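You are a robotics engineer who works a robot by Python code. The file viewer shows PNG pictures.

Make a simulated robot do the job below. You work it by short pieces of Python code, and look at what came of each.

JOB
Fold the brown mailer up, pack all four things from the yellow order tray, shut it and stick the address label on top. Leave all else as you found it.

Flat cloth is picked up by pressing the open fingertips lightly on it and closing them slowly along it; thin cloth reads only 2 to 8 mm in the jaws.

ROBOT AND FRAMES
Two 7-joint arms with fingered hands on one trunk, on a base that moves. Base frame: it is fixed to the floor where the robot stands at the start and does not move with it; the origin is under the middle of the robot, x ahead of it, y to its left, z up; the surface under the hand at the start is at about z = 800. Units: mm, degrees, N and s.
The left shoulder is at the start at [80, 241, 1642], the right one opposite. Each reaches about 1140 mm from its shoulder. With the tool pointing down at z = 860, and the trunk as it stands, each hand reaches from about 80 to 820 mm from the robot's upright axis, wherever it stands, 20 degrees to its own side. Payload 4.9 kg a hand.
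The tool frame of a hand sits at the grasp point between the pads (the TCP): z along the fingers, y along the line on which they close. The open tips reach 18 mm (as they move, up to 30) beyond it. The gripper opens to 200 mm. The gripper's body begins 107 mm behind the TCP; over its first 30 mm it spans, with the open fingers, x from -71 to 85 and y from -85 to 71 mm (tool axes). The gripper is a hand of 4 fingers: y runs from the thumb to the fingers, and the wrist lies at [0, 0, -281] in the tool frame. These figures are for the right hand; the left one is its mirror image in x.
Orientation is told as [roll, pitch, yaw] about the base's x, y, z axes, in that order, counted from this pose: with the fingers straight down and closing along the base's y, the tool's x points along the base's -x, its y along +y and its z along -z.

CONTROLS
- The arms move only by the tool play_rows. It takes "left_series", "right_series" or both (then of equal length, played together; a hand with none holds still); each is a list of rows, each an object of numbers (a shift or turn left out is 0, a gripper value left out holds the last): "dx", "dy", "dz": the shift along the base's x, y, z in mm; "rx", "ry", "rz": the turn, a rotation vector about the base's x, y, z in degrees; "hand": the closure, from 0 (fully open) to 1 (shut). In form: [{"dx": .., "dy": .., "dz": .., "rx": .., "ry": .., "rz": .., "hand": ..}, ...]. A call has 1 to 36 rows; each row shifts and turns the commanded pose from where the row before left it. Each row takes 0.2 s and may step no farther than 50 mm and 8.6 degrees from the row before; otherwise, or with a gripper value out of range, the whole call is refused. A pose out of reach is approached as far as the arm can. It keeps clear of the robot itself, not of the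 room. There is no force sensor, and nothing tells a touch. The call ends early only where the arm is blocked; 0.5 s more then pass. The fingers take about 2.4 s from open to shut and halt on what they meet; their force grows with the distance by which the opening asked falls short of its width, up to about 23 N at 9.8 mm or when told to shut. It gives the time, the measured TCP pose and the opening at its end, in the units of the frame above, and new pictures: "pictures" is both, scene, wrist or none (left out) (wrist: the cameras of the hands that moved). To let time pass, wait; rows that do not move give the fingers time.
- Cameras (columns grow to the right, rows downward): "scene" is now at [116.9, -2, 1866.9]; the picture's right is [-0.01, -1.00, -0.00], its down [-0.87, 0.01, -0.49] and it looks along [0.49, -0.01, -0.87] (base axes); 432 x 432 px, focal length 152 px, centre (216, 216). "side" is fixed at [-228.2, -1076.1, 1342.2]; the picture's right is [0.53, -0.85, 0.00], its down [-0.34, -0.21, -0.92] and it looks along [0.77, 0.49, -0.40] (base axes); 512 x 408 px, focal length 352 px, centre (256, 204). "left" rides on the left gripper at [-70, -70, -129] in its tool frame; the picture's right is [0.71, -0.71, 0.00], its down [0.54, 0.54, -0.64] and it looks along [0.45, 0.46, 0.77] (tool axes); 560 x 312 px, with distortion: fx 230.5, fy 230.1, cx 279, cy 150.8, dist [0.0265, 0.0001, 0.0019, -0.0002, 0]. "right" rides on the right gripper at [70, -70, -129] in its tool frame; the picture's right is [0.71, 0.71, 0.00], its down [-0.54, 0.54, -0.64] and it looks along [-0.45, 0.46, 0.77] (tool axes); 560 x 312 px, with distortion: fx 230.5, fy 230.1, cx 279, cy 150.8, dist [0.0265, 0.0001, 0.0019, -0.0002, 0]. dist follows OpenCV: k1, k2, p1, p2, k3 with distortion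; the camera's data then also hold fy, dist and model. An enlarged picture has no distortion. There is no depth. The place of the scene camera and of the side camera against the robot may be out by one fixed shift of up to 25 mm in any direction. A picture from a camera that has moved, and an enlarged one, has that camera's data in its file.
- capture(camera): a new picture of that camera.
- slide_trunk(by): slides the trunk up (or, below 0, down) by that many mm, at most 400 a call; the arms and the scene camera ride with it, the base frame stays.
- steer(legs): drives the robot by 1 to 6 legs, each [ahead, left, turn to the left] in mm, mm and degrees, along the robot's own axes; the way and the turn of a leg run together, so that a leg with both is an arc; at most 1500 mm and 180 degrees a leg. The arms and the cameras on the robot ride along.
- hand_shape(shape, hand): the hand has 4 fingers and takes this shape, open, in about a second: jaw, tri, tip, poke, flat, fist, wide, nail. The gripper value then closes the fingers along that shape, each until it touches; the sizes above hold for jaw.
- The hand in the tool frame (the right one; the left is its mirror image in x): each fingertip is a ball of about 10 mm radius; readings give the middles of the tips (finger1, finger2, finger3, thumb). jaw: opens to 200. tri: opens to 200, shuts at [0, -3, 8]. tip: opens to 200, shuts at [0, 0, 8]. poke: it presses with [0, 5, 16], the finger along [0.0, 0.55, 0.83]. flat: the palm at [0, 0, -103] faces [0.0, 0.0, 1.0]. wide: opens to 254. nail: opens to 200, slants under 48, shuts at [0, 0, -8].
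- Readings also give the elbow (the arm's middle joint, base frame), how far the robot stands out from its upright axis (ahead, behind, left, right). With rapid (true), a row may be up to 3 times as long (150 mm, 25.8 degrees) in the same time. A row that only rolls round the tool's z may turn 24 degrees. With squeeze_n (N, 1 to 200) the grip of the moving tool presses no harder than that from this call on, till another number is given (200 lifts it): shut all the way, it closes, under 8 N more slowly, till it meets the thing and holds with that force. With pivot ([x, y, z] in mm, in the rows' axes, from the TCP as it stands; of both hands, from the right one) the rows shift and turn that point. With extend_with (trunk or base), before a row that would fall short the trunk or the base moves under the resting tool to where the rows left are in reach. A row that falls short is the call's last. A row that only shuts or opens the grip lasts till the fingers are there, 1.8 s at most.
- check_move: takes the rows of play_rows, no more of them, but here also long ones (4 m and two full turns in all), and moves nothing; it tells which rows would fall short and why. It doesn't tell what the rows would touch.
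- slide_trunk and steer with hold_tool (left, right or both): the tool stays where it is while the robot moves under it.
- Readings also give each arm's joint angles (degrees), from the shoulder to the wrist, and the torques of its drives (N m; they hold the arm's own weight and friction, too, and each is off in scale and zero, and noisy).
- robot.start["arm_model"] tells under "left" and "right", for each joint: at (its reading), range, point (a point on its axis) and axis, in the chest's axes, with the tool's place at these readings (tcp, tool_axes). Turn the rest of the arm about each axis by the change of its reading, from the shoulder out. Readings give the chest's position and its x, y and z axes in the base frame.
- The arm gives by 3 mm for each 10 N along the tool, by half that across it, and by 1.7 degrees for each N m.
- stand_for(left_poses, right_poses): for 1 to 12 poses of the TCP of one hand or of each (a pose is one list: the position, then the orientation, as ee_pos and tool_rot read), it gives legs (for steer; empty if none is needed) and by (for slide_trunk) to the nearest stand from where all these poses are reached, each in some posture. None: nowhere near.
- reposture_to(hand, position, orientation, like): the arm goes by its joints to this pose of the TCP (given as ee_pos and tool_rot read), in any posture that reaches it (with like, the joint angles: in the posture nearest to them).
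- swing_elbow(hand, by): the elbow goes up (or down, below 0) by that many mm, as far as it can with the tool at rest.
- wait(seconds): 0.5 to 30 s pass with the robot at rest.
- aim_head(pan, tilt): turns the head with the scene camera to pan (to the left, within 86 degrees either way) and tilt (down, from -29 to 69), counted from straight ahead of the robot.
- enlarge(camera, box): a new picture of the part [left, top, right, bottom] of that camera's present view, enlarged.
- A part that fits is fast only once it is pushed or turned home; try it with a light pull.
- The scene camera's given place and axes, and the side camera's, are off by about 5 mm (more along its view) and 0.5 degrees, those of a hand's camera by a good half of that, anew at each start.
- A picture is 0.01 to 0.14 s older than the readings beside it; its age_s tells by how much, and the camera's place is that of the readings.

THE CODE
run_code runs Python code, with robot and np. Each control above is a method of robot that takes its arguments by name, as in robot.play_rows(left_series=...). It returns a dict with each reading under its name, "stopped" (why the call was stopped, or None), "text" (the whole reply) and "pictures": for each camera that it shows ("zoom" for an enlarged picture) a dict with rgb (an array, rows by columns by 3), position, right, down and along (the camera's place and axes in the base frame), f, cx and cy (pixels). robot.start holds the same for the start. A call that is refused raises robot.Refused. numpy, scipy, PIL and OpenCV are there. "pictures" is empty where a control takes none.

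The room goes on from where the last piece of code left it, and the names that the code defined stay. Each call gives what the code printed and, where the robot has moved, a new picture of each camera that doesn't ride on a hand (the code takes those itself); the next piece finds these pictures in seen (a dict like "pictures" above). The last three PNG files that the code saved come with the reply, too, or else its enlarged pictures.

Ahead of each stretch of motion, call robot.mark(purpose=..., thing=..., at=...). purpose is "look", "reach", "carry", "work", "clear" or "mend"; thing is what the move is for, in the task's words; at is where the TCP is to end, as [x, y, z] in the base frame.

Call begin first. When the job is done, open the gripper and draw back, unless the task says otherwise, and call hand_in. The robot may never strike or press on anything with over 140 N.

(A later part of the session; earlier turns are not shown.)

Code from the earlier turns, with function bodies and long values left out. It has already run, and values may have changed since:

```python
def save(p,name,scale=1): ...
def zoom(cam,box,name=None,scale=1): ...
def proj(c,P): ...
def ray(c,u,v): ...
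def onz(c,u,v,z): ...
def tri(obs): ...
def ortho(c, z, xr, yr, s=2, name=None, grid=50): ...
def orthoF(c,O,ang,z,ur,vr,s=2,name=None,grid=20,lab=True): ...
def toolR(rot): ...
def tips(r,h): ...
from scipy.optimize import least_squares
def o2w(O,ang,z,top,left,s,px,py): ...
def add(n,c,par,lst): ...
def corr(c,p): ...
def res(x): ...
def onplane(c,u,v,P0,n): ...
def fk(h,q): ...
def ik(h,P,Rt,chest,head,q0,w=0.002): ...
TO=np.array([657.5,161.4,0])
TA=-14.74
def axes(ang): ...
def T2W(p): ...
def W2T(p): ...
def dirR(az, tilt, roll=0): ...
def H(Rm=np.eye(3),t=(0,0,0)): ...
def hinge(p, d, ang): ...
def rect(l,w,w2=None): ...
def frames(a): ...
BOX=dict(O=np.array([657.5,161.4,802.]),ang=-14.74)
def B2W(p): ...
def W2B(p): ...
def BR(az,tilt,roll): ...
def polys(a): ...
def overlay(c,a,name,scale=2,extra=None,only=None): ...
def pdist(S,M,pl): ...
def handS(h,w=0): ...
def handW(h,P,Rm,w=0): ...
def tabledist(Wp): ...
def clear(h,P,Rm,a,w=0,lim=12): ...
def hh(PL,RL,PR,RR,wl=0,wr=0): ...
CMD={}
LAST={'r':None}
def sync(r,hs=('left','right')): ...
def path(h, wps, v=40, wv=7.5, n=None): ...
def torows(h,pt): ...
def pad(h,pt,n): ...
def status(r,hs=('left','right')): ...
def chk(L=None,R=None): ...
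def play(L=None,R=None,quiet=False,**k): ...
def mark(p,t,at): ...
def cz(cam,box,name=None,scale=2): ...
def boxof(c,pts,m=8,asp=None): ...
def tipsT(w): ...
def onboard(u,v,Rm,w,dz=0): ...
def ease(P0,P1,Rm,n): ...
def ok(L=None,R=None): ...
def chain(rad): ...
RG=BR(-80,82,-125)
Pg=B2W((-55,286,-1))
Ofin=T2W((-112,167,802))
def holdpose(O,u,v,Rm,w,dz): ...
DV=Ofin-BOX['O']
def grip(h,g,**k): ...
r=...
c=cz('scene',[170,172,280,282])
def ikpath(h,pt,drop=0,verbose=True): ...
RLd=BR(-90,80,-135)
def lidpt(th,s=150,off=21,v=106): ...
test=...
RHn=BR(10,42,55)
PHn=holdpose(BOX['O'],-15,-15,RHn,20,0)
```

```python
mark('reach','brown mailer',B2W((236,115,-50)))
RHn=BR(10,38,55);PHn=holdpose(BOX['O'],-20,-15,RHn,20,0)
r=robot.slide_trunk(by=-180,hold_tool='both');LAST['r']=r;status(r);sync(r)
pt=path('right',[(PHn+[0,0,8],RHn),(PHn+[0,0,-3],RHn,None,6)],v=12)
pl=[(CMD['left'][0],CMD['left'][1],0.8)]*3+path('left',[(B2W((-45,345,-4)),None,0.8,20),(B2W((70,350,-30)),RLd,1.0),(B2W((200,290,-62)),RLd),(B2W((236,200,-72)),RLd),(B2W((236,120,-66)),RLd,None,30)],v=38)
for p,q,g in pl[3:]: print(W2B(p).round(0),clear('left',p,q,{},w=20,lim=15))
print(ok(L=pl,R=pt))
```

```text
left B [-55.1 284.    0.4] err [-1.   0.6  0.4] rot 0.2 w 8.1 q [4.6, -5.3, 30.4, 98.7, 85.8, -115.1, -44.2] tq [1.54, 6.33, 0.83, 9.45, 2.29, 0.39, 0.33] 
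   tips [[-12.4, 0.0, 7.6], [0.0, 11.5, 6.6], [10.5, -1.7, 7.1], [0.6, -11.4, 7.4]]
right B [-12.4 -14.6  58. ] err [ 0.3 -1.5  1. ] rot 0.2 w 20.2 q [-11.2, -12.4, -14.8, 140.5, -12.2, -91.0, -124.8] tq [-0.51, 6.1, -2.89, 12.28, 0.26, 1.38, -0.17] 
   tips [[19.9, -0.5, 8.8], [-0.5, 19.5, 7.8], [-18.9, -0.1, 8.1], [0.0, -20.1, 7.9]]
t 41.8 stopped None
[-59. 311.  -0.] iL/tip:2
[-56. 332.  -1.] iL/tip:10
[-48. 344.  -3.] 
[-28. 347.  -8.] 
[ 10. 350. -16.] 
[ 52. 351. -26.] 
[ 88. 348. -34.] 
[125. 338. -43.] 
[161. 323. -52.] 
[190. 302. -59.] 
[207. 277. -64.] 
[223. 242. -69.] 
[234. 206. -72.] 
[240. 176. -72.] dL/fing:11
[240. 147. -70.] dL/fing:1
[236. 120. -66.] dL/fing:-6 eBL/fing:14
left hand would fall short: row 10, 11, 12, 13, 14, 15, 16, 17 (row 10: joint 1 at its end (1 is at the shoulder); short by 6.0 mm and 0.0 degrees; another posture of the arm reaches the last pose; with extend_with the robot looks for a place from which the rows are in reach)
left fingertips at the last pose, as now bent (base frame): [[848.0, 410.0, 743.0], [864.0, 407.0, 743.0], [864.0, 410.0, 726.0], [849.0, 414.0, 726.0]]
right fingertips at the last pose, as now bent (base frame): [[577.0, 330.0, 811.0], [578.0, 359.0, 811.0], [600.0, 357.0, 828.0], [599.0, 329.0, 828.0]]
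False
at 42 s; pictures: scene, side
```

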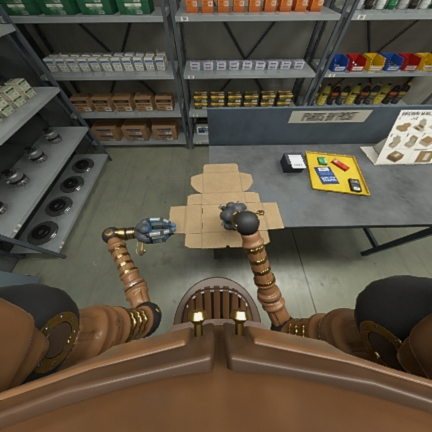

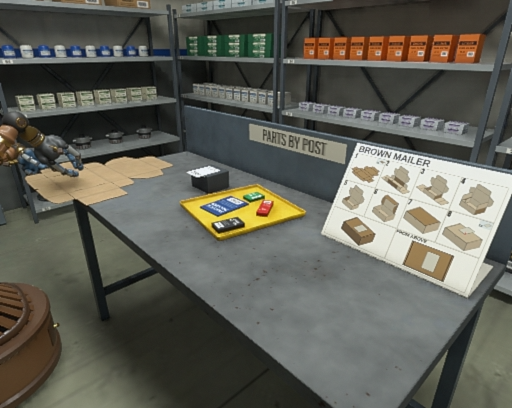

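```python
Ra=BR(-68,80,-113)
pl=[(CMD['left'][0],CMD['left'][1],0.8)]*3+path('left',[(B2W((-55,338,-4)),BR(-74,82,-119),0.8,20),(B2W((40,342,-30)),Ra,1.0),(B2W((175,280,-66)),Ra),(B2W((232,195,-76)),BR(-82,80,-127)),(B2W((236,120,-70)),RLd,None,30)],v=38)
for p,q,g in pl[3:]: print(W2B(p).round(0),clear('left',p,q,{},w=20,lim=15))
if ok(L=pl,R=pt):
    r=play(L=pl,R=pt)
    c=cz('scene',[140,140,290,290]);overlay(c,{},'a.png',2.5)
    c=cz('side',[0,100,190,252]);overlay(c,{},'b.png',2)
    c=robot.capture(camera='left')['pictures']['left'];overlay(c,{},'c.png',2)
```

```text
[-60. 312.  -0.] iL/tip:2
[-59. 332.  -2.] iL/tip:9
[-53. 338.  -5.] iL/tip:11
[-21. 341. -13.] iL/tip:10
[ 22. 343. -25.] 
[ 58. 340. -35.] 
[ 93. 329. -45.] iL/fing:15
[128. 314. -54.] iL/fing:10
[159. 294. -62.] iL/fing:12
[184. 271. -68.] 
[209. 241. -73.] 
[228. 208. -76.] 
[236. 177. -76.] 
[239. 148. -74.] dL/fing:5
[236. 120. -70.] dL/fing:-2
left B [236.9 119.3 -71.2] err [ 0.9 -0.7 -1.2] rot 0.2 w 0.3 q [-0.1, 39.5, 29.8, 30.3, 54.9, -98.6, -70.3] tq [1.26, 21.76, -0.42, 8.26, 2.4, -0.27, 0.39] 
   tips [[-10.0, 1.1, 8.6], [-0.1, 11.1, 8.3], [10.3, 0.6, 9.6], [-0.5, -8.8, 8.6]]
right B [-14.5 -14.1  26.2] err [-0.2 -0.7  2.2] rot 0.0 w 19.9 q [-11.3, -15.3, -13.6, 138.1, -10.6, -85.6, -126.3] tq [-1.67, 1.71, -3.39, 8.94, 0.69, 0.12, -0.19] 
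   tips [[18.6, 0.6, 7.6], [-0.1, 18.1, 8.0], [-18.9, -0.1, 8.1], [0.0, -20.1, 7.9]]
t 45.9 stopped None
at 46 s; pictures: scene, side, a.png, b.png, c.png
```

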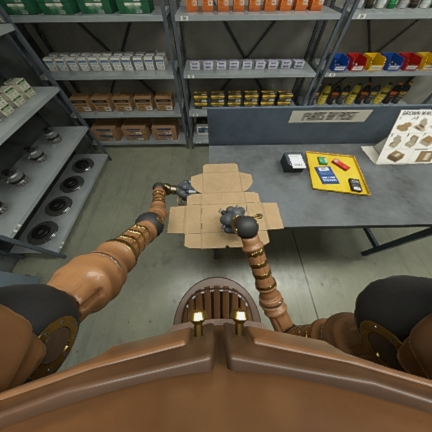

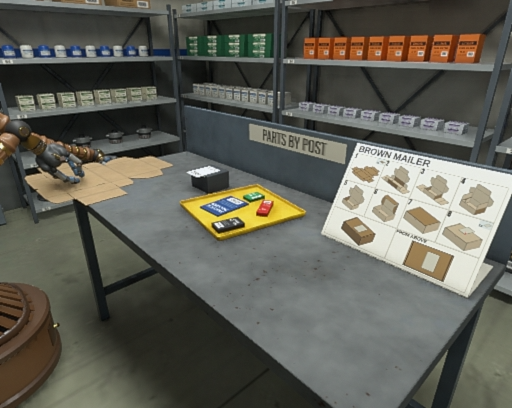

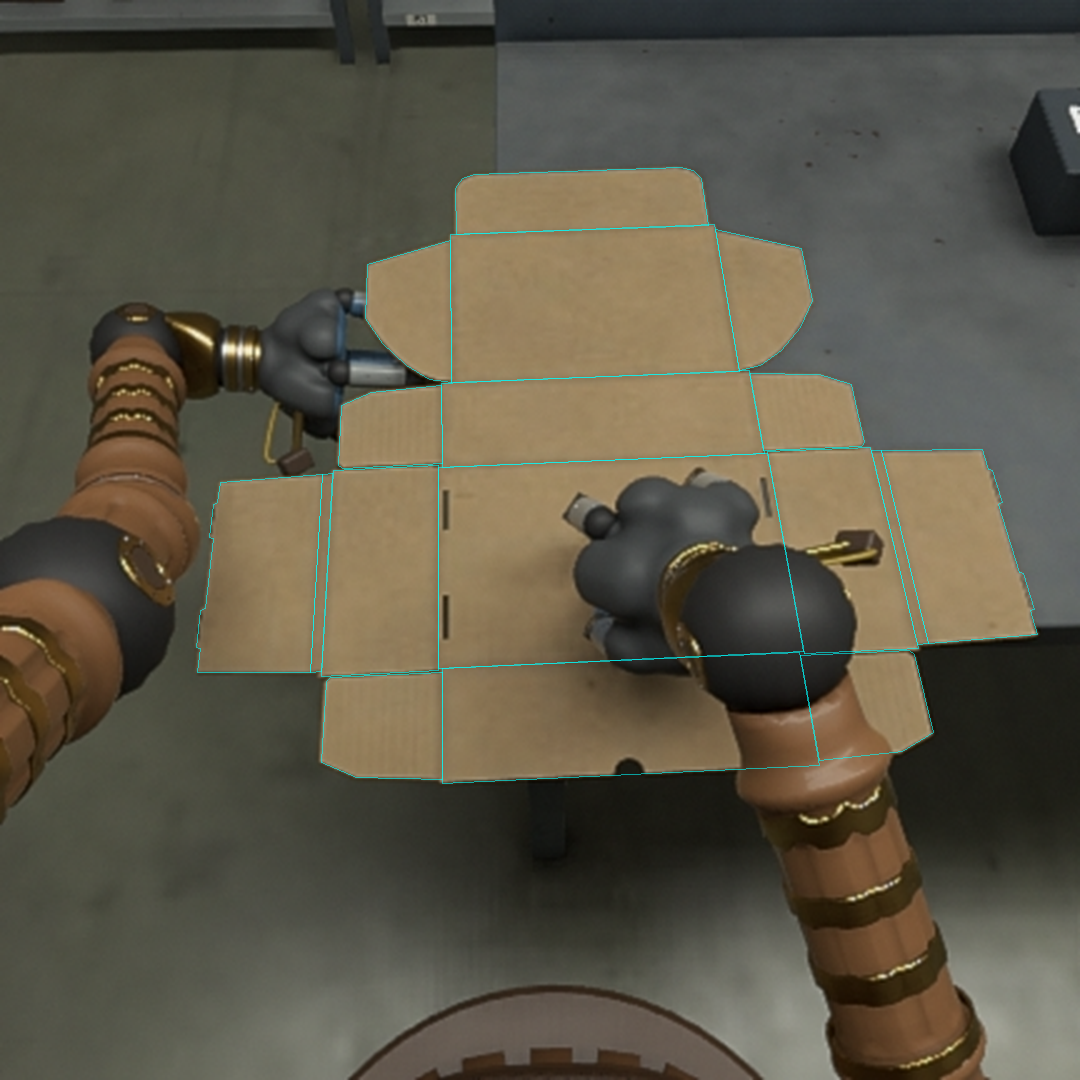

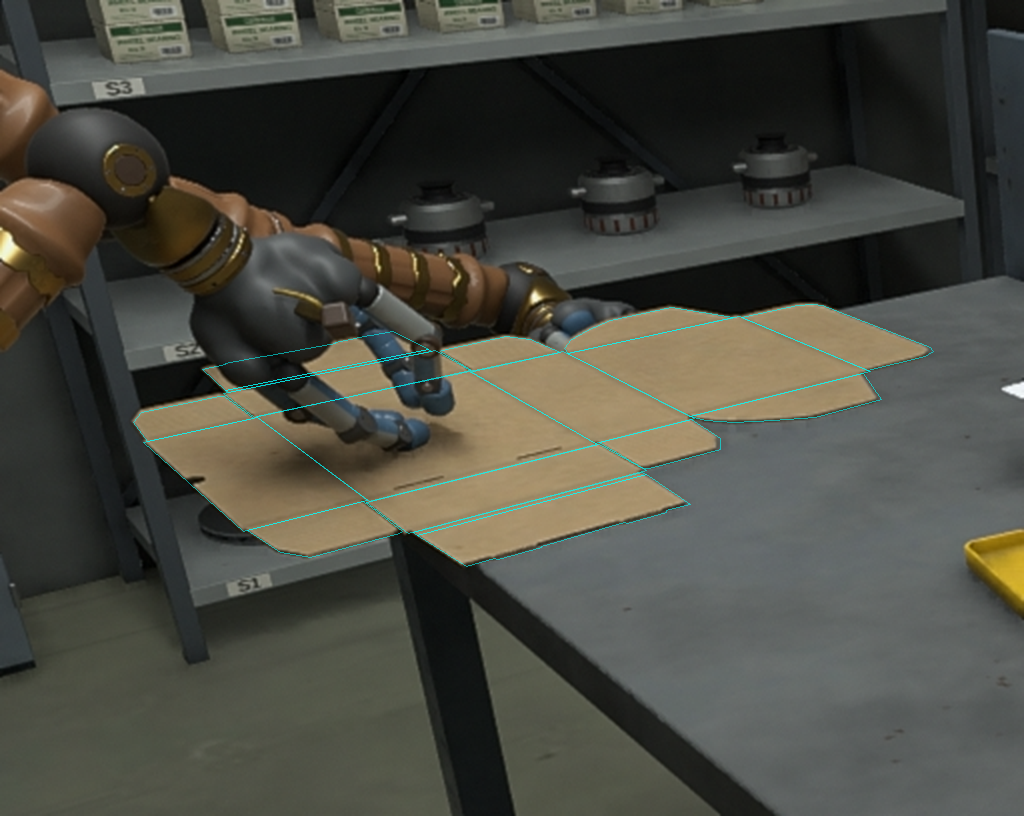

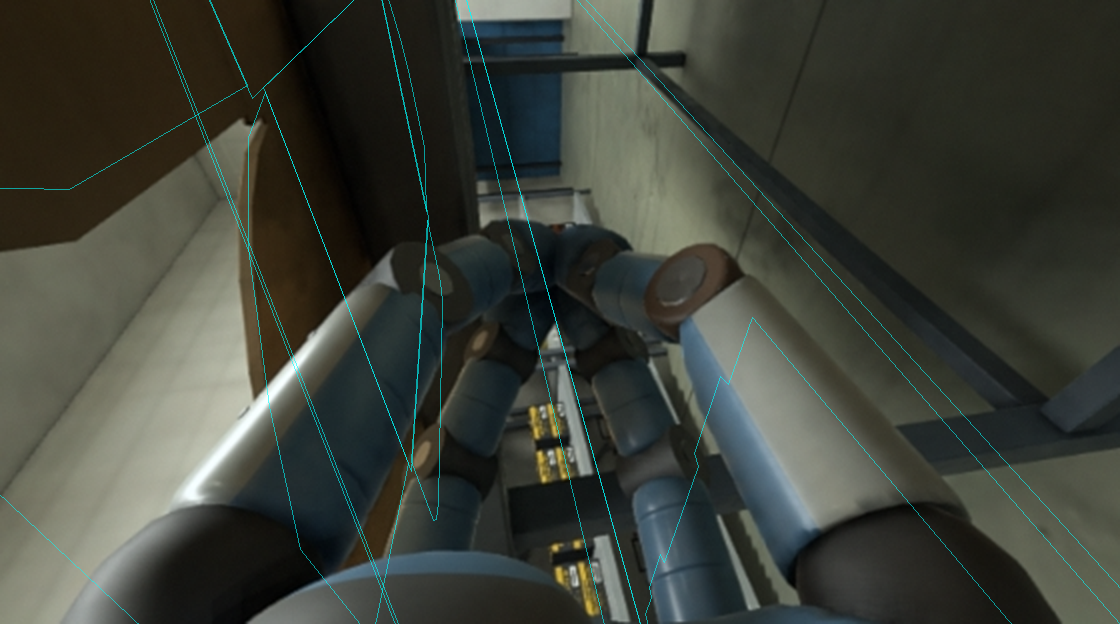

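```python
pl=path('left',[(lidpt(0,v=114),RLd,None,20)]+[(lidpt(t,v=max(104,114-t*0.5)),RLd) for t in (15,30,45,60)],v=22)
mark('work','brown mailer',lidpt(115,v=104))
if ok(L=pl):
    r=play(L=pl)
    a=dict(Bk=60,lid=5,dL=30)
    c=cz('scene',[140,130,290,280]);overlay(c,a,'a.png',2.5)
    c=cz('side',[0,80,190,232]);overlay(c,a,'b.png',2)
```

```text
left B [178.6 101.  118.5] err [-1.1 -3.   0.6] rot 0.3 w 0.3 q [-12.9, 24.6, 29.6, 82.8, 71.2, -107.6, -33.3] tq [1.78, 17.89, -2.04, 9.79, 2.8, 0.4, 0.3] 
   tips [[-10.0, 1.1, 8.6], [-0.1, 11.1, 8.3], [10.3, 0.6, 9.6], [-0.5, -8.8, 8.6]]
t 48.4 stopped None
at 48 s; pictures: scene, side, a.png, b.png
```

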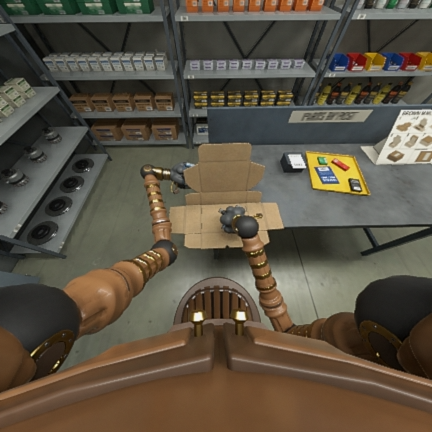

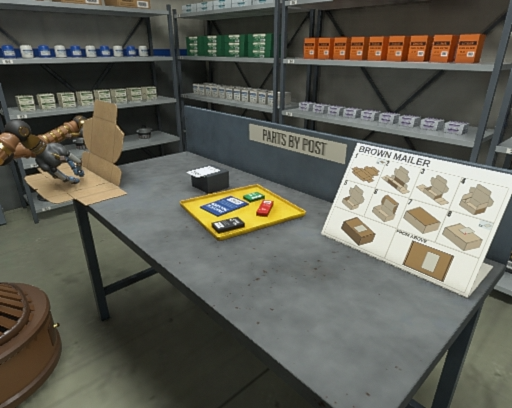

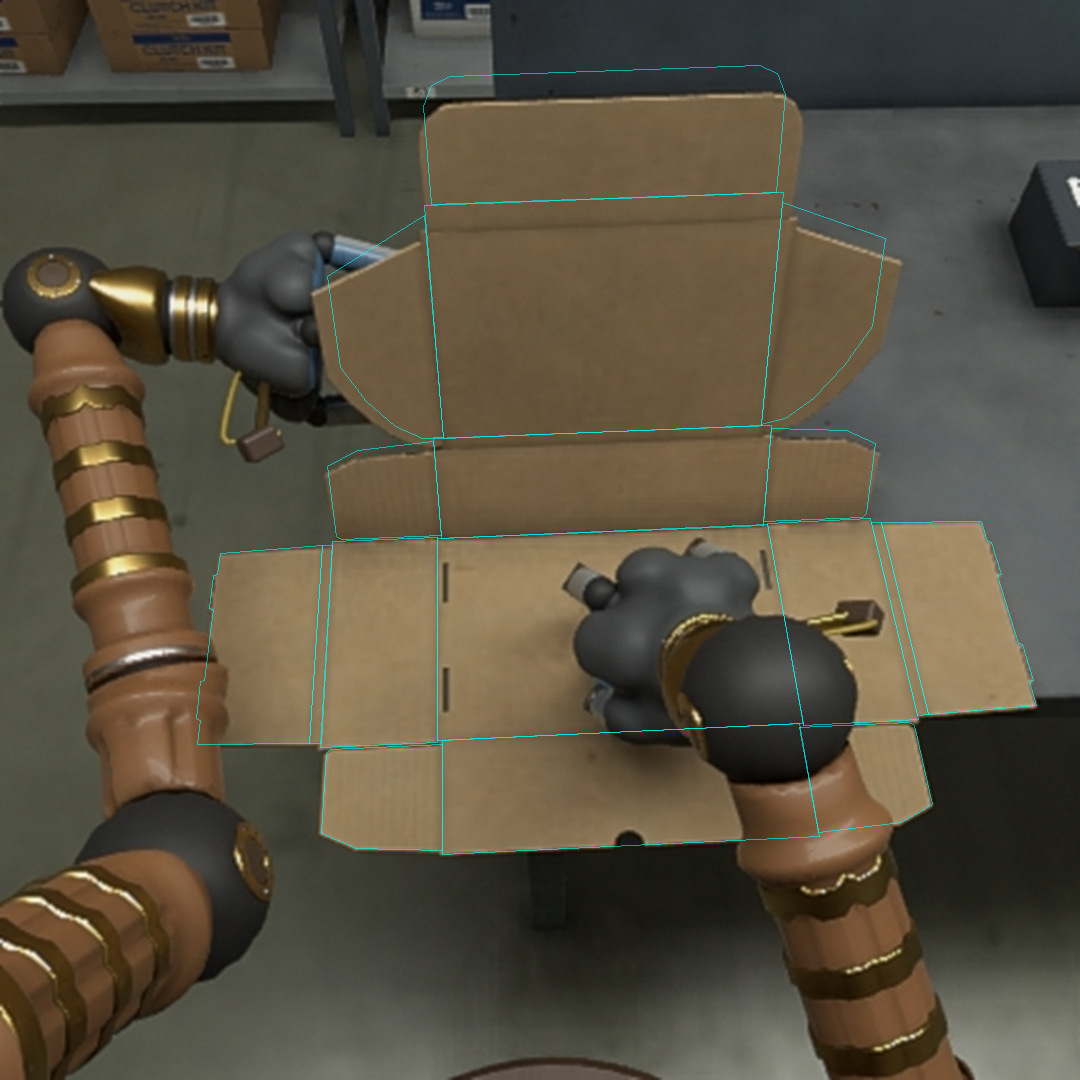

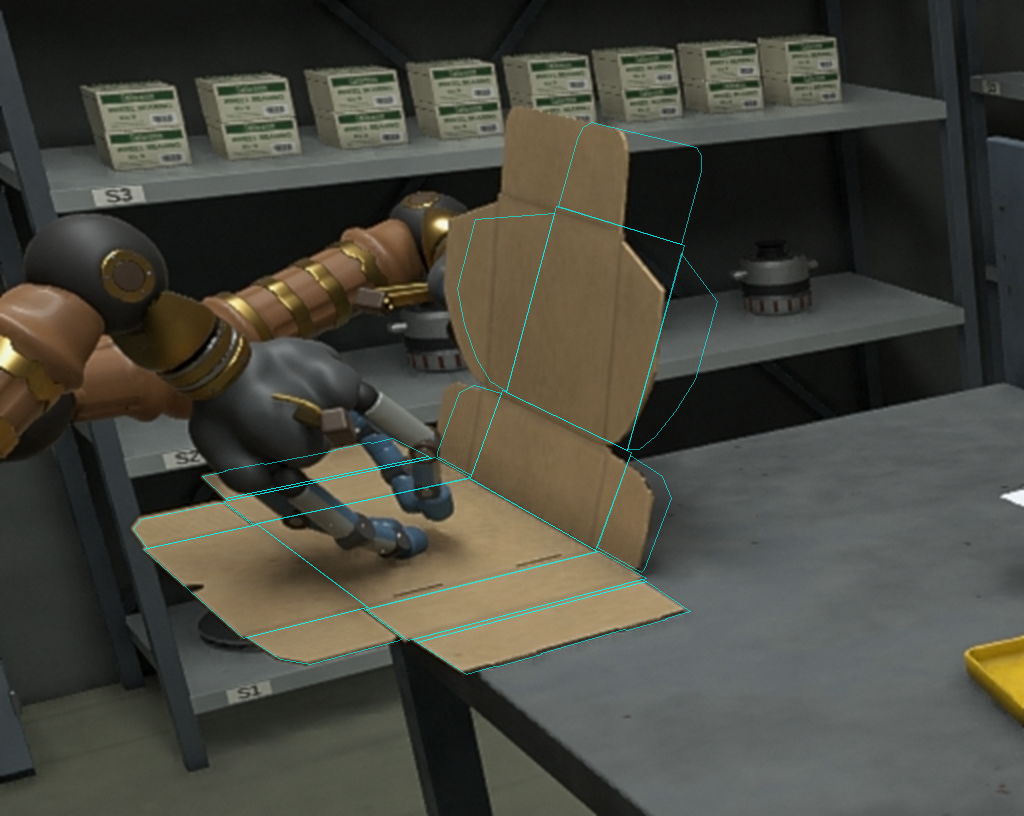

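```python
def ppt(a,n,x,y,z=0): return (frames(a)[n][0]@np.array([x,y,z,1]))[:3]
def fit(obs,a0,keys,pose=False):
    # obs: (cam,scale,(px,py),panel,(x,y))
    O0_,an0=BOX['O'].copy(),BOX['ang']
    def f(x):
        a={**a0,**dict(zip(keys,x))}
        if pose: BOX['O']=O0_+[x[-3],x[-2],0];BOX['ang']=an0+x[-1]
        fr=frames(a);o=[]
        for c,s,px,n,xy in obs:
            W=B2W((fr[n][0]@np.array([xy[0],xy[1],xy[2] if len(xy)>2 else 0,1]))[:3]);oo,d=ray(c,px[0]/s,px[1]/s);o+=list(np.cross(W-oo,d))
        return np.r_[o,0.003*(x[:len(keys)]-x0[:len(keys)])]
    x0=np.array([a0.get(k,0) for k in keys]+([0,0,0] if pose else []),float)
    s=least_squares(f,x0);f(s.x);a={**a0,**{k:round(float(v),1) for k,v in zip(keys,s.x)}}
    print({k:a[k] for k in keys},'res',np.linalg.norm(s.fun[:3*len(obs)].reshape(-1,3),axis=1).round(1),('T',W2T(BOX['O']).round(1),round(BOX['ang']-TA,2)) if pose else '')
    return a
cs=c;cc=cz('scene',[140,130,290,280])
a=fit([(cs,2,(622,233),'lid',(169.5,-120)),(cs,2,(612,445),'Bk',(83.5,-124)),(cs,2,(498,198),'lid',(169.5,120)),(cc,2.5,(797,218),'lid',(169.5,-120)),(cc,2.5,(313,293),'dL',(74,-136.5)),(cs,2,(449,213),'dL',(74,-136.5)),(cs,2,(663,291),'dR',(74,136.5)),(cc,2.5,(901,263),'dR',(74,136.5))],dict(Bk=70),['Bk','lid','dL','dR'])
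```

```text
{'Bk': 70.3, 'lid': 6.7, 'dL': 9.4, 'dR': 0.2} res [1.8 2.2 5.1 2.1 1.4 4.5 1.6 2.3]
at 48 s; pictures: 097_zoom.png
```

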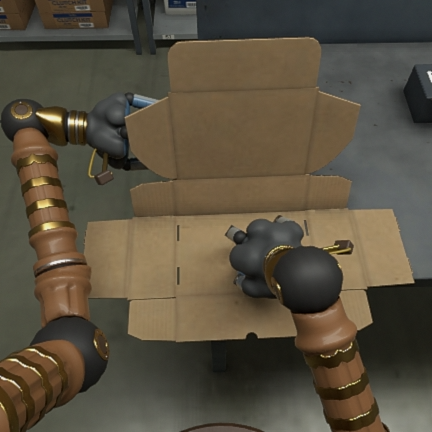

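```python
print(clear('right',*CMD['right'],dict(Bk=115,lid=8),20,lim=30))
pl=path('left',[(lidpt(t,v=104),RLd) for t in (75,90,105)],v=22)
r=play(L=pl)
cs=cz('side',[0,80,190,232],'a.png')
pl=path('left',[(lidpt(t,v=v),RLd) for t,v in ((90,106),(75,120),(66,140))],v=25)
mark('clear','brown mailer',pl[-1][0])
r=play(L=pl)
cs2=cz('side',[0,80,190,232]);overlay(cs2,dict(Bk=90),'b.png',2)
cc=cz('scene',[140,130,290,280]);overlay(cc,dict(Bk=90),'c.png',2.5)
```

```text
base/tip:-1 base/fing:7 F/fing:18 lid/fing:21 lid/palm:19 table/0:2
left B [ 67.6 103.9 147.7] err [-0.4 -0.1 -1.1] rot 0.3 w 0.3 q [-17.3, 10.8, 30.5, 105.1, 79.9, -106.4, -22.5] tq [1.57, 12.36, -0.79, 9.1, 2.17, 0.64, 0.38] 
   tips [[-10.0, 1.1, 8.6], [-0.1, 11.1, 8.3], [10.3, 0.6, 9.6], [-0.5, -8.8, 8.6]]
t 50.3 stopped None
left B [165.2 140.1 126.9] err [-1.5  0.1 -0.1] rot 0.2 w 0.3 q [-6.3, 23.2, 24.9, 85.0, 75.0, -110.0, -31.5] tq [1.26, 17.29, -2.1, 9.55, 2.36, 0.66, 0.3] 
   tips [[-10.0, 1.1, 8.6], [-0.1, 11.1, 8.3], [10.3, 0.6, 9.6], [-0.5, -8.8, 8.6]]
t 51.8 stopped None
at 52 s; pictures: scene, side, a.png, b.png, c.png
```

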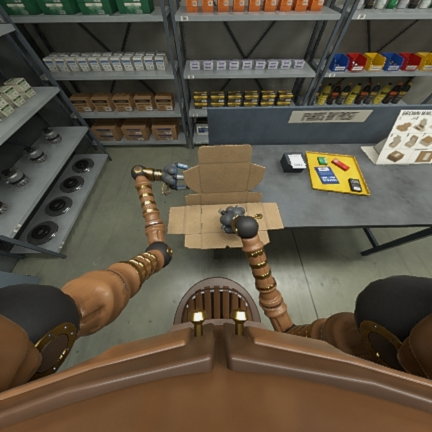

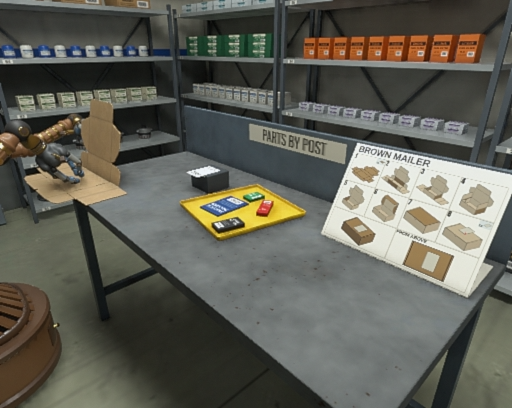

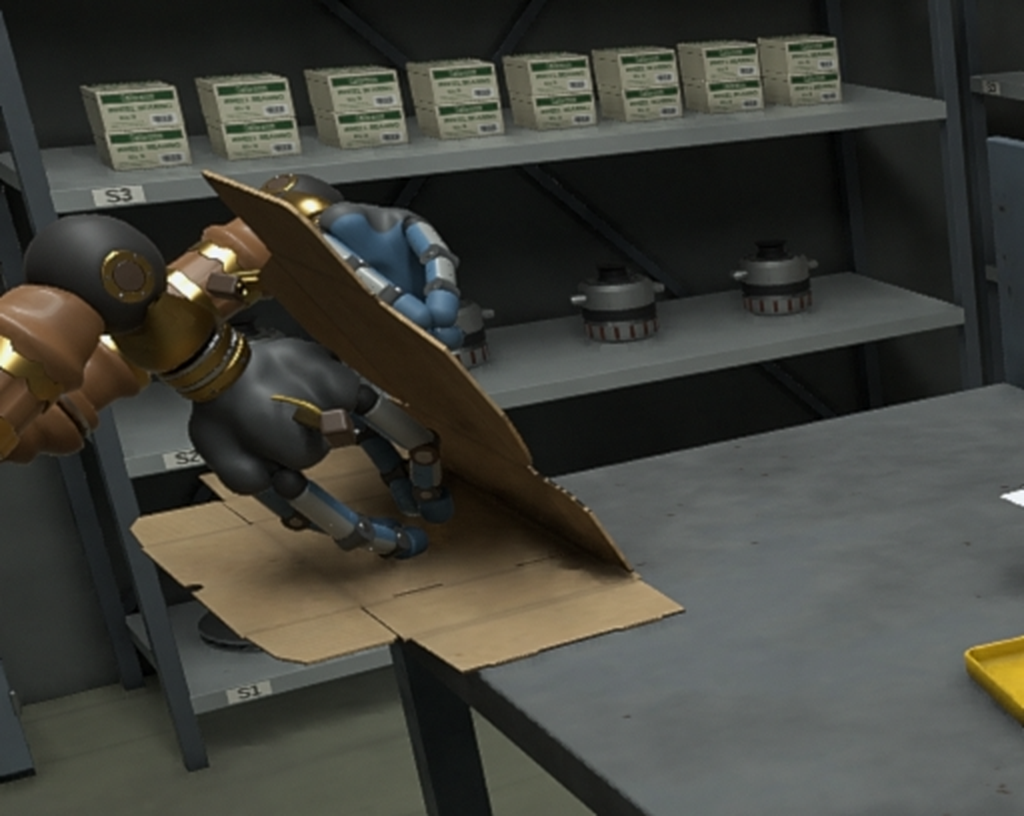

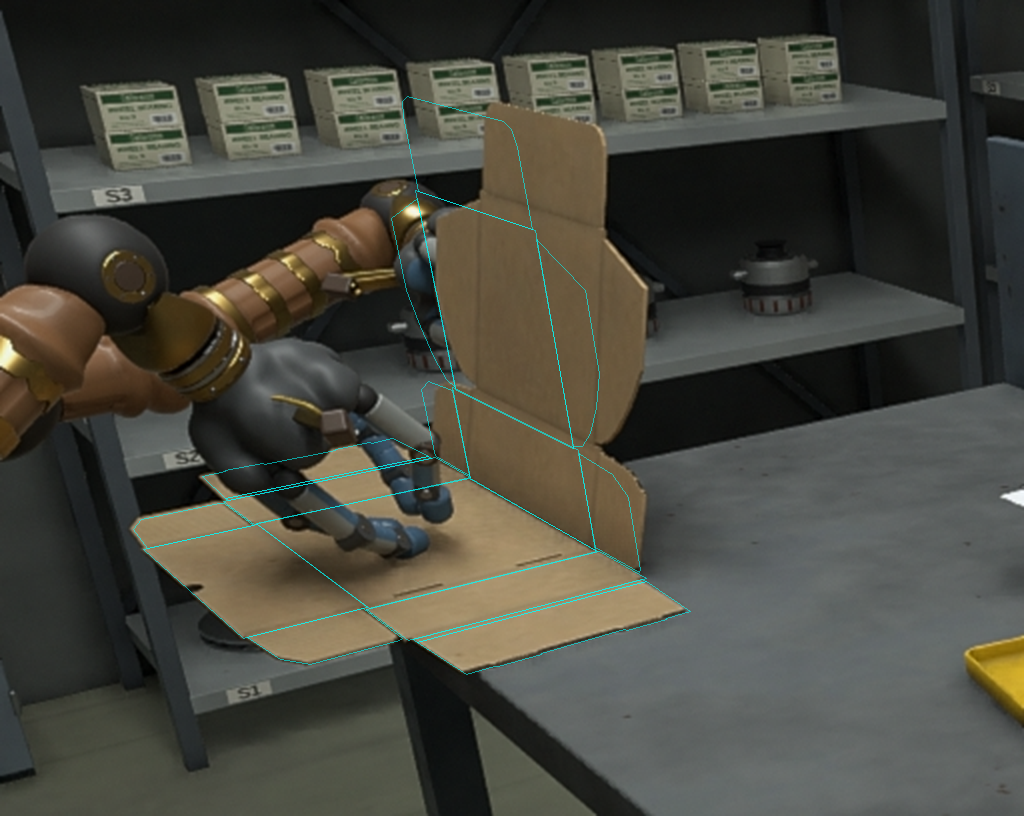

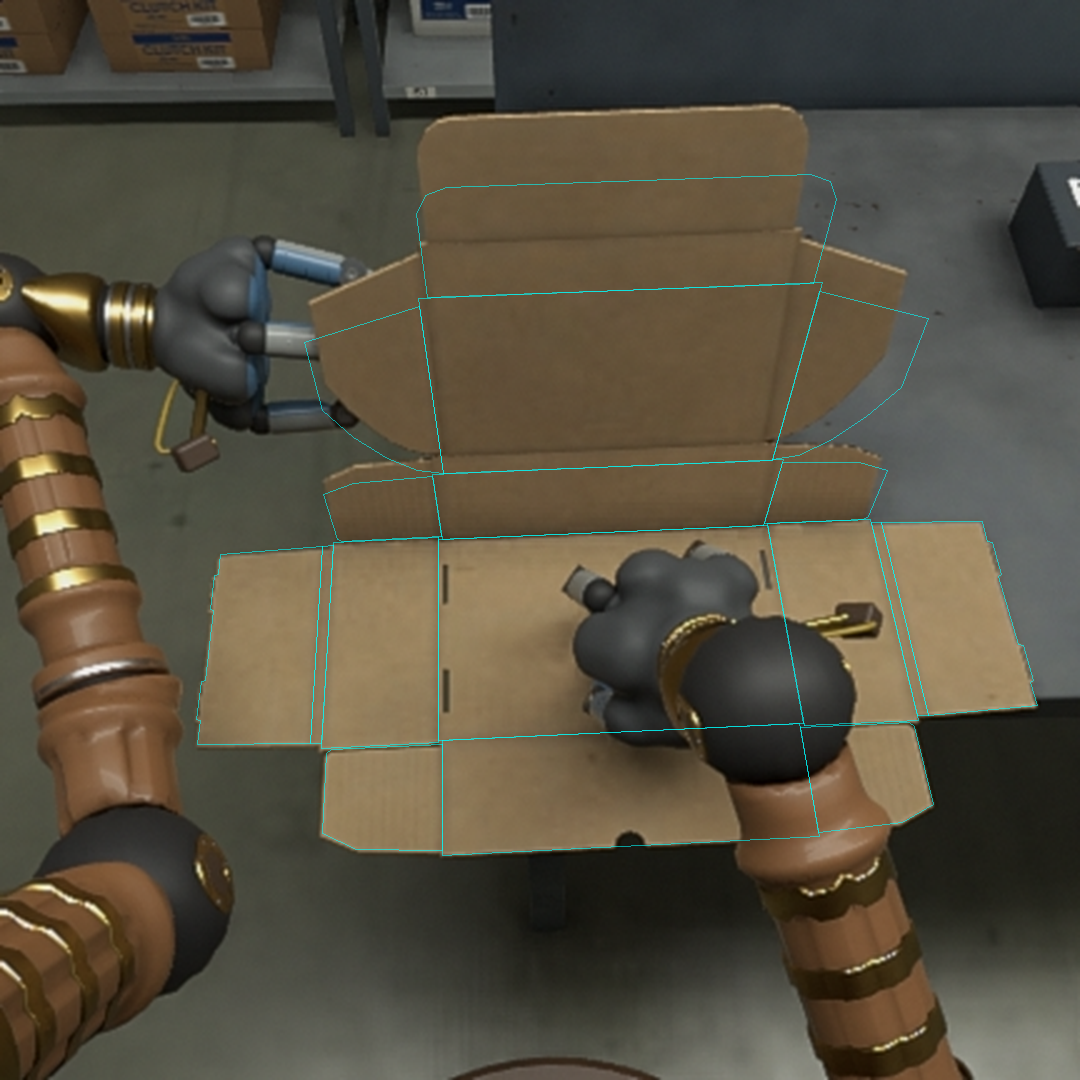

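```python
a1=fit([(cs,2,(530,466),'Bk',(83.5,-120)),(cs,2,(440,344),'dR',(74,136.5)),(cs,2,(497,408),'dR',(74,74)),(cs,2,(587,507),'eBR',(82,65))],dict(Bk=115),['Bk','lid'])
a=fit([(cs2,2,(604,229),'lid',(169.5,-120)),(cs2,2,(597,445),'Bk',(83.5,-124)),(cs2,2,(482,193),'lid',(169.5,120)),(cc,2.5,(800,229),'lid',(169.5,-120)),(cc,2.5,(309,301),'dL',(74,-136.5)),(cs2,2,(437,211),'dL',(74,-136.5)),(cs2,2,(645,289),'dR',(74,136.5)),(cc,2.5,(906,271),'dR',(74,136.5))],dict(Bk=70),['Bk','lid','dL','dR'])
print(clear('left',np.array(r['left_ee_pos']),RLd,a,lim=30))
c=robot.capture(camera='left')['pictures']['left'];overlay(c,a,'c.png',2)
```

```text
{'Bk': 115.6, 'lid': 4.2} res [1.6 5.6 7.9 6.7] 
{'Bk': 78.7, 'lid': -1.2, 'dL': 6.5, 'dR': -0.3} res [1.2 1.6 2.9 3.4 0.8 4.7 2.2 3.1] 
lid/tip:27 lid/fing:26 dL/tip:22 dL/fing:-4 eBL/fing:20
at 52 s; pictures: c.png
```

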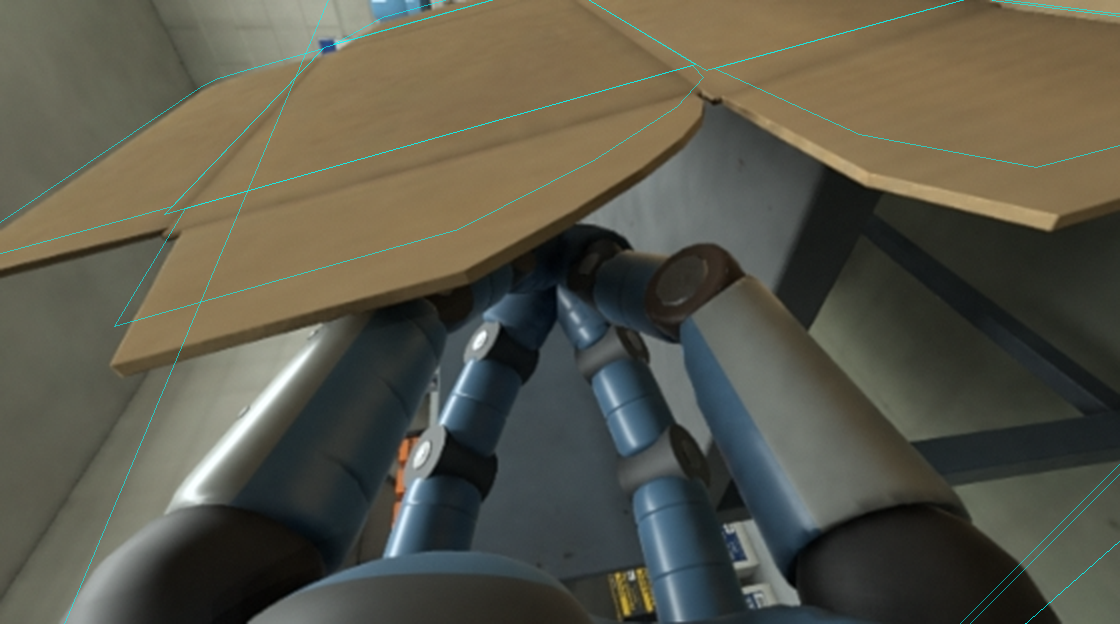

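```python
RH2=BR(10,46,55);PH2=holdpose(BOX['O'],-34,-20,RH2,20,1.5)
print(clear('right',PH2,RH2,dict(Bk=129,lid=6),20,lim=30))
pt=path('right',[(CMD['right'][0]+[0,0,4],None,None,5),(PH2+[0,0,2],RH2),(PH2-[0,0,2.5],RH2,None,5)],v=8,wv=4)
pl=path('left',[(lidpt(t,v=v),RLd) for t,v in ((72,112),(88,104),(103,104),(118,104))],v=18)
print(len(pt),len(pl))
mark('mend','brown mailer',pl[-1][0])
if ok(L=pl,R=pt):
    r=play(L=pl,R=pt)
    cs=cz('side',[0,80,190,232]);overlay(cs,dict(Bk=128,lid=5),'a.png',2)
    c=robot.capture(camera='right')['pictures']['right'];overlay(c,dict(Bk=128,lid=5),'c.png',2)
```

```text
base/tip:4 base/fing:8 F/tip:25 F/fing:13 lid/fing:6 lid/palm:-2 tuck/palm:6 table/0:6
4 9
left B [ 35.1 103.1 141.1] err [ 0.5 -0.9  0.3] rot 0.3 w 0.3 q [-12.4, 5.9, 24.2, 109.0, 82.4, -104.2, -22.2] tq [1.67, 11.3, -0.14, 9.29, 2.34, 0.72, 0.32] 
   tips [[-10.0, 1.1, 8.6], [-0.1, 11.1, 8.3], [10.3, 0.6, 9.6], [-0.5, -8.8, 8.6]]
right B [-30.6 -19.1  27.4] err [-0.1 -0.8  0.7] rot 0.4 w 20.0 q [-12.3, -23.6, -12.7, 140.1, -12.9, -71.7, -125.9] tq [-1.01, 1.19, -3.52, 11.42, 0.2, 0.83, -0.2] 
   tips [[19.1, 0.9, 8.3], [0.7, 19.3, 7.8], [-18.9, -0.1, 8.1], [0.0, -20.1, 7.9]]
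t 54.1 stopped None
at 54 s; pictures: scene, side, a.png, c.png
```

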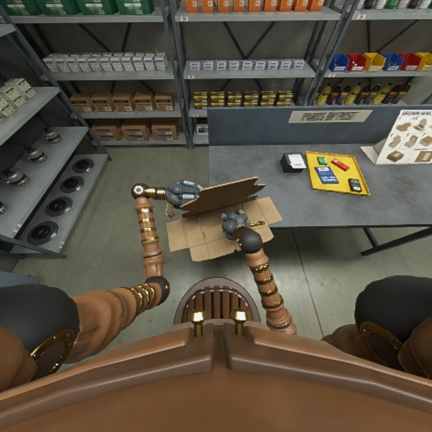

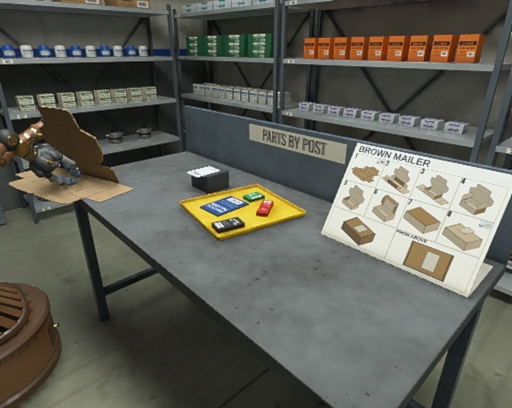

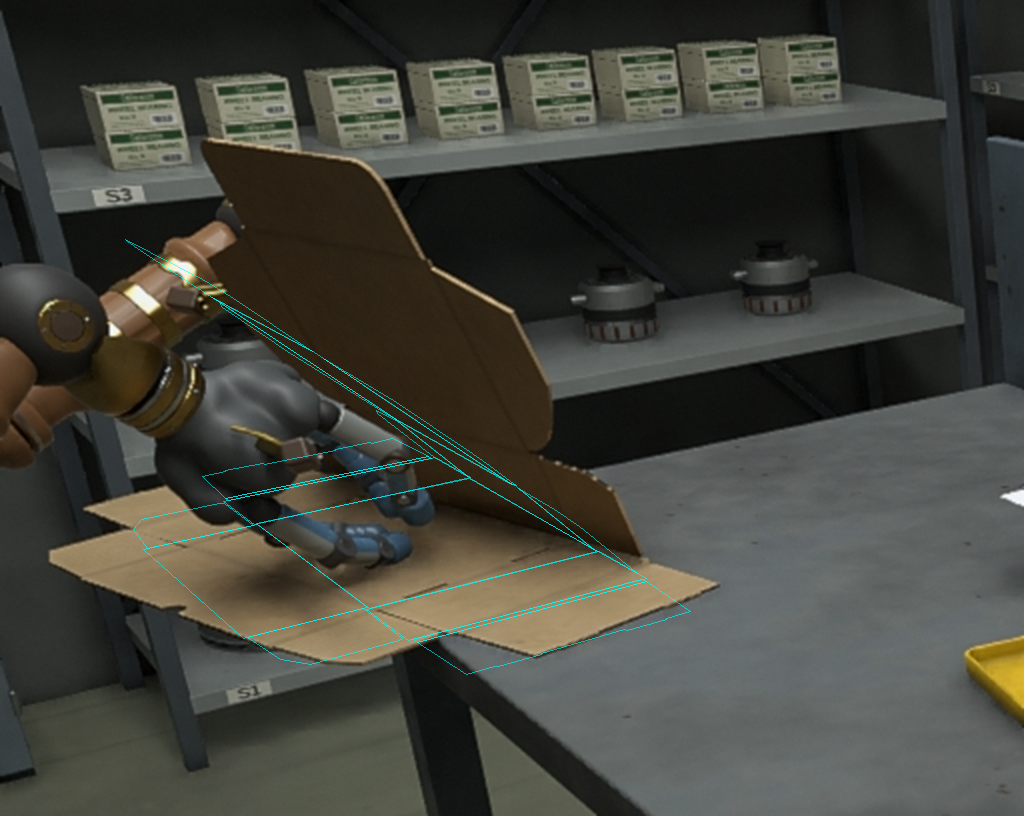

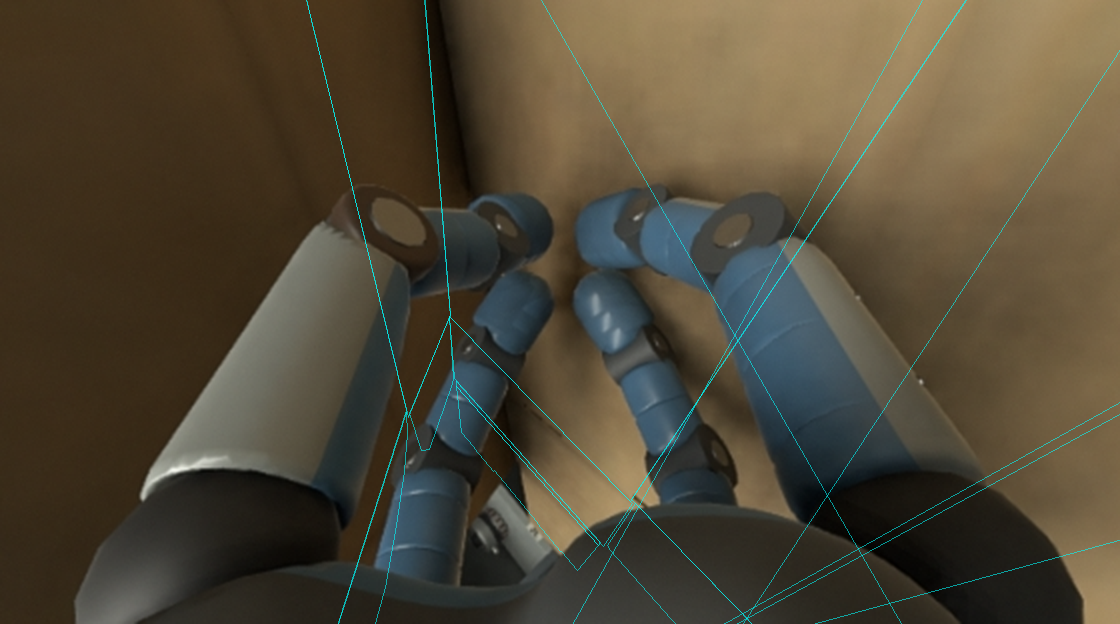

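```python
cc=cz('scene',[150,150,300,300],'b.png',2.5)
orthoF(cc,TO,TA,802,(-360,160),(-170,520),1.55,'a.png')
```

```text
at 54 s; pictures: b.png, a.png
```

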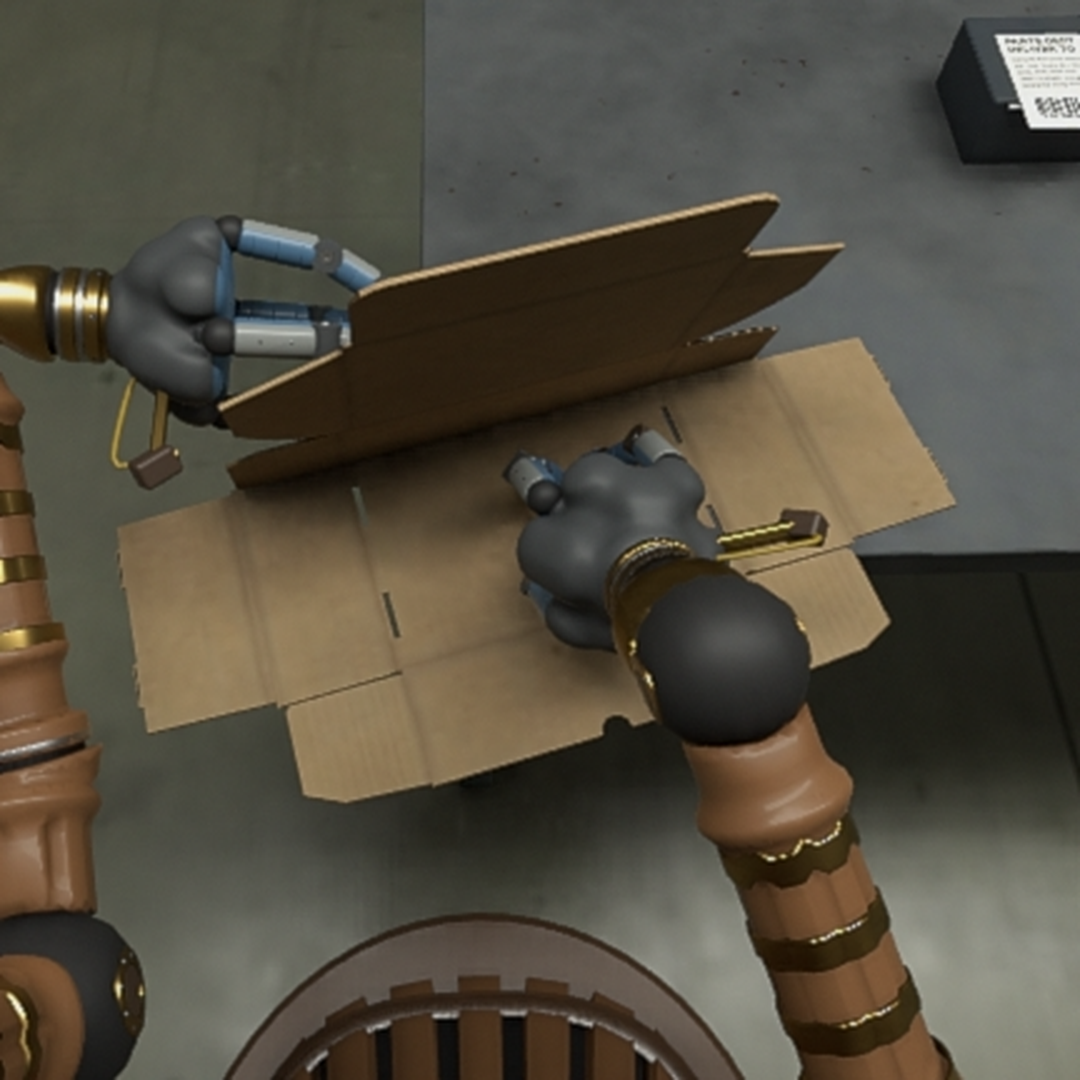

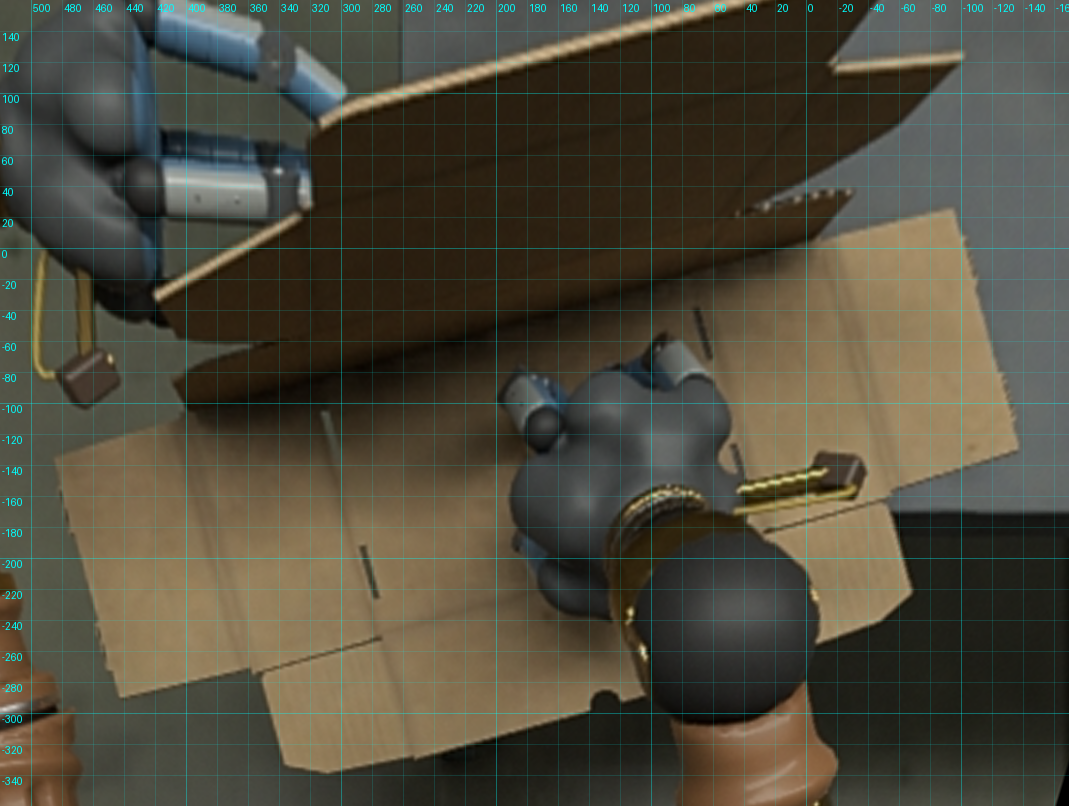

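```python
BOX['O']=T2W((-132.5,175,802));BOX['ang']=TA+15.6
a=fit([(cc,2.5,(358,508),'base',(46,124.3)),(cc,2.5,(392,615),'base',(-46,124.3)),(cc,2.5,(672,424),'base',(46,-124.3)),(cc,2.5,(860,338),'iR',(80,81)),(cc,2.5,(955,503),'iR',(80,-81)),(cc,2.5,(118,529),'iL',(80,-81)),(cc,2.5,(147,732),'iL',(80,81)),
 (cs,2,(717,585),'iR',(80,81)),(cs,2,(535,654),'iR',(80,-81)),(cs,2,(430,262),'lid',(169.5,-120)),(cs,2,(541,455),'Bk',(83.5,-124)),(cs,2,(512,309),'dR',(74,136.5)),(cc,2.5,(843,245),'dR',(74,136.5)),(cc,2.5,(221,406),'dL',(74,-136.5))],dict(Bk=105),['Bk','lid','dL'],pose=True)
def touch(h,Rm,a,n,x,y,w=0,side=-1,gap=0,also=()):
    fr=frames(a);M=fr[n][0];p=B2W((M@np.array([x,y,0,1]))[:3]);N=axes(BOX['ang'])@M[:3,2]*side
    S0=handS(h,w);S0[:,:3]=S0[:,:3]@Rm.T
    def dist(o):
        Q=W2B(S0[:,:3]+p+N*o);return min((pdist(Q,*fr[k])-S0[:,3]).min() for k in (n,)+tuple(also))
    o=130.
    while o>-20:
        d=dist(o)-gap
        if d<0.2: break
        o-=max(d*0.9,0.2)
    return p+N*o
ST=dict(Bk=79,dL=5)
for th,az,ti in [(0,-58,78),(30,-58,75),(60,-55,70),(90,-50,62),(110,-45,55),(128,-42,50)]:
    Rm=BR(az,ti,az-45);a={**ST,'F':th};p=touch('left',Rm,a,'F',58,-40);print(th,clear('left',p,Rm,a,lim=15));ikpath('left',[(p,Rm)])
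RH3=BR(95,28,50);PH3=B2W((28,-45,0))+holdpose(np.zeros(3),0,0,RH3,20,0)
print(clear('right',PH3,RH3,{**ST,'F':128},20,lim=30),hh(p,Rm,PH3,RH3,0,20));ikpath('right',[(PH3,RH3)])
```

```text
{'Bk': 103.2, 'lid': 6.3, 'dL': 5.0} res [2.2 1.1 1.3 0.9 2.5 2.4 1.2 3.8 3.4 2.1 3.5 1.9 1.2 2.2] ('T', array([-132.2,  174.3,  802. ]), np.float64(15.34))
0 F/fing:0 F/palm:4 eFL/fing:-3 eFL/palm:-7
[-144.   40.  -74.] [ 18. -50. -17. 115.  83. -43. -66.] 0.0
30 F/fing:0 eFL/fing:4
[-169.   40.  -28.] [ 13. -55. -18. 125.  73. -38. -55.] 0.0
60 F/fing:0
[-157.   40.   25.] [ 15. -58. -23. 135.  51. -38. -35.] 0.0
90 F/tip:2 F/fing:0
[-114.   40.   56.] [ 14. -52. -30. 142.  17. -43.  -3.] 0.0
110 F/tip:0 F/fing:3
[-88.  40.  61.] [  9. -43. -35. 144.  -6. -53.  24.] 0.0
128 F/tip:0 F/fing:7
[-69.  40.  58.] [ -7. -30. -30. 143. -16. -66.  45.] 0.0
base/tip:2 base/fing:13 F/fing:10 Bk/tip:27 Bk/fing:3 Bk/palm:28 lid/fing:12 lid/palm:7 dR/fing:15 dR/palm:11 eBR/fing:18 eFR/fing:19 table/0:5 48.57628812421254
[ 27. -36.  26.] [  49.   25.  -66.  111.   57. -112. -113.] 0.0
at 54 s; pictures: none, as the robot has not moved
```

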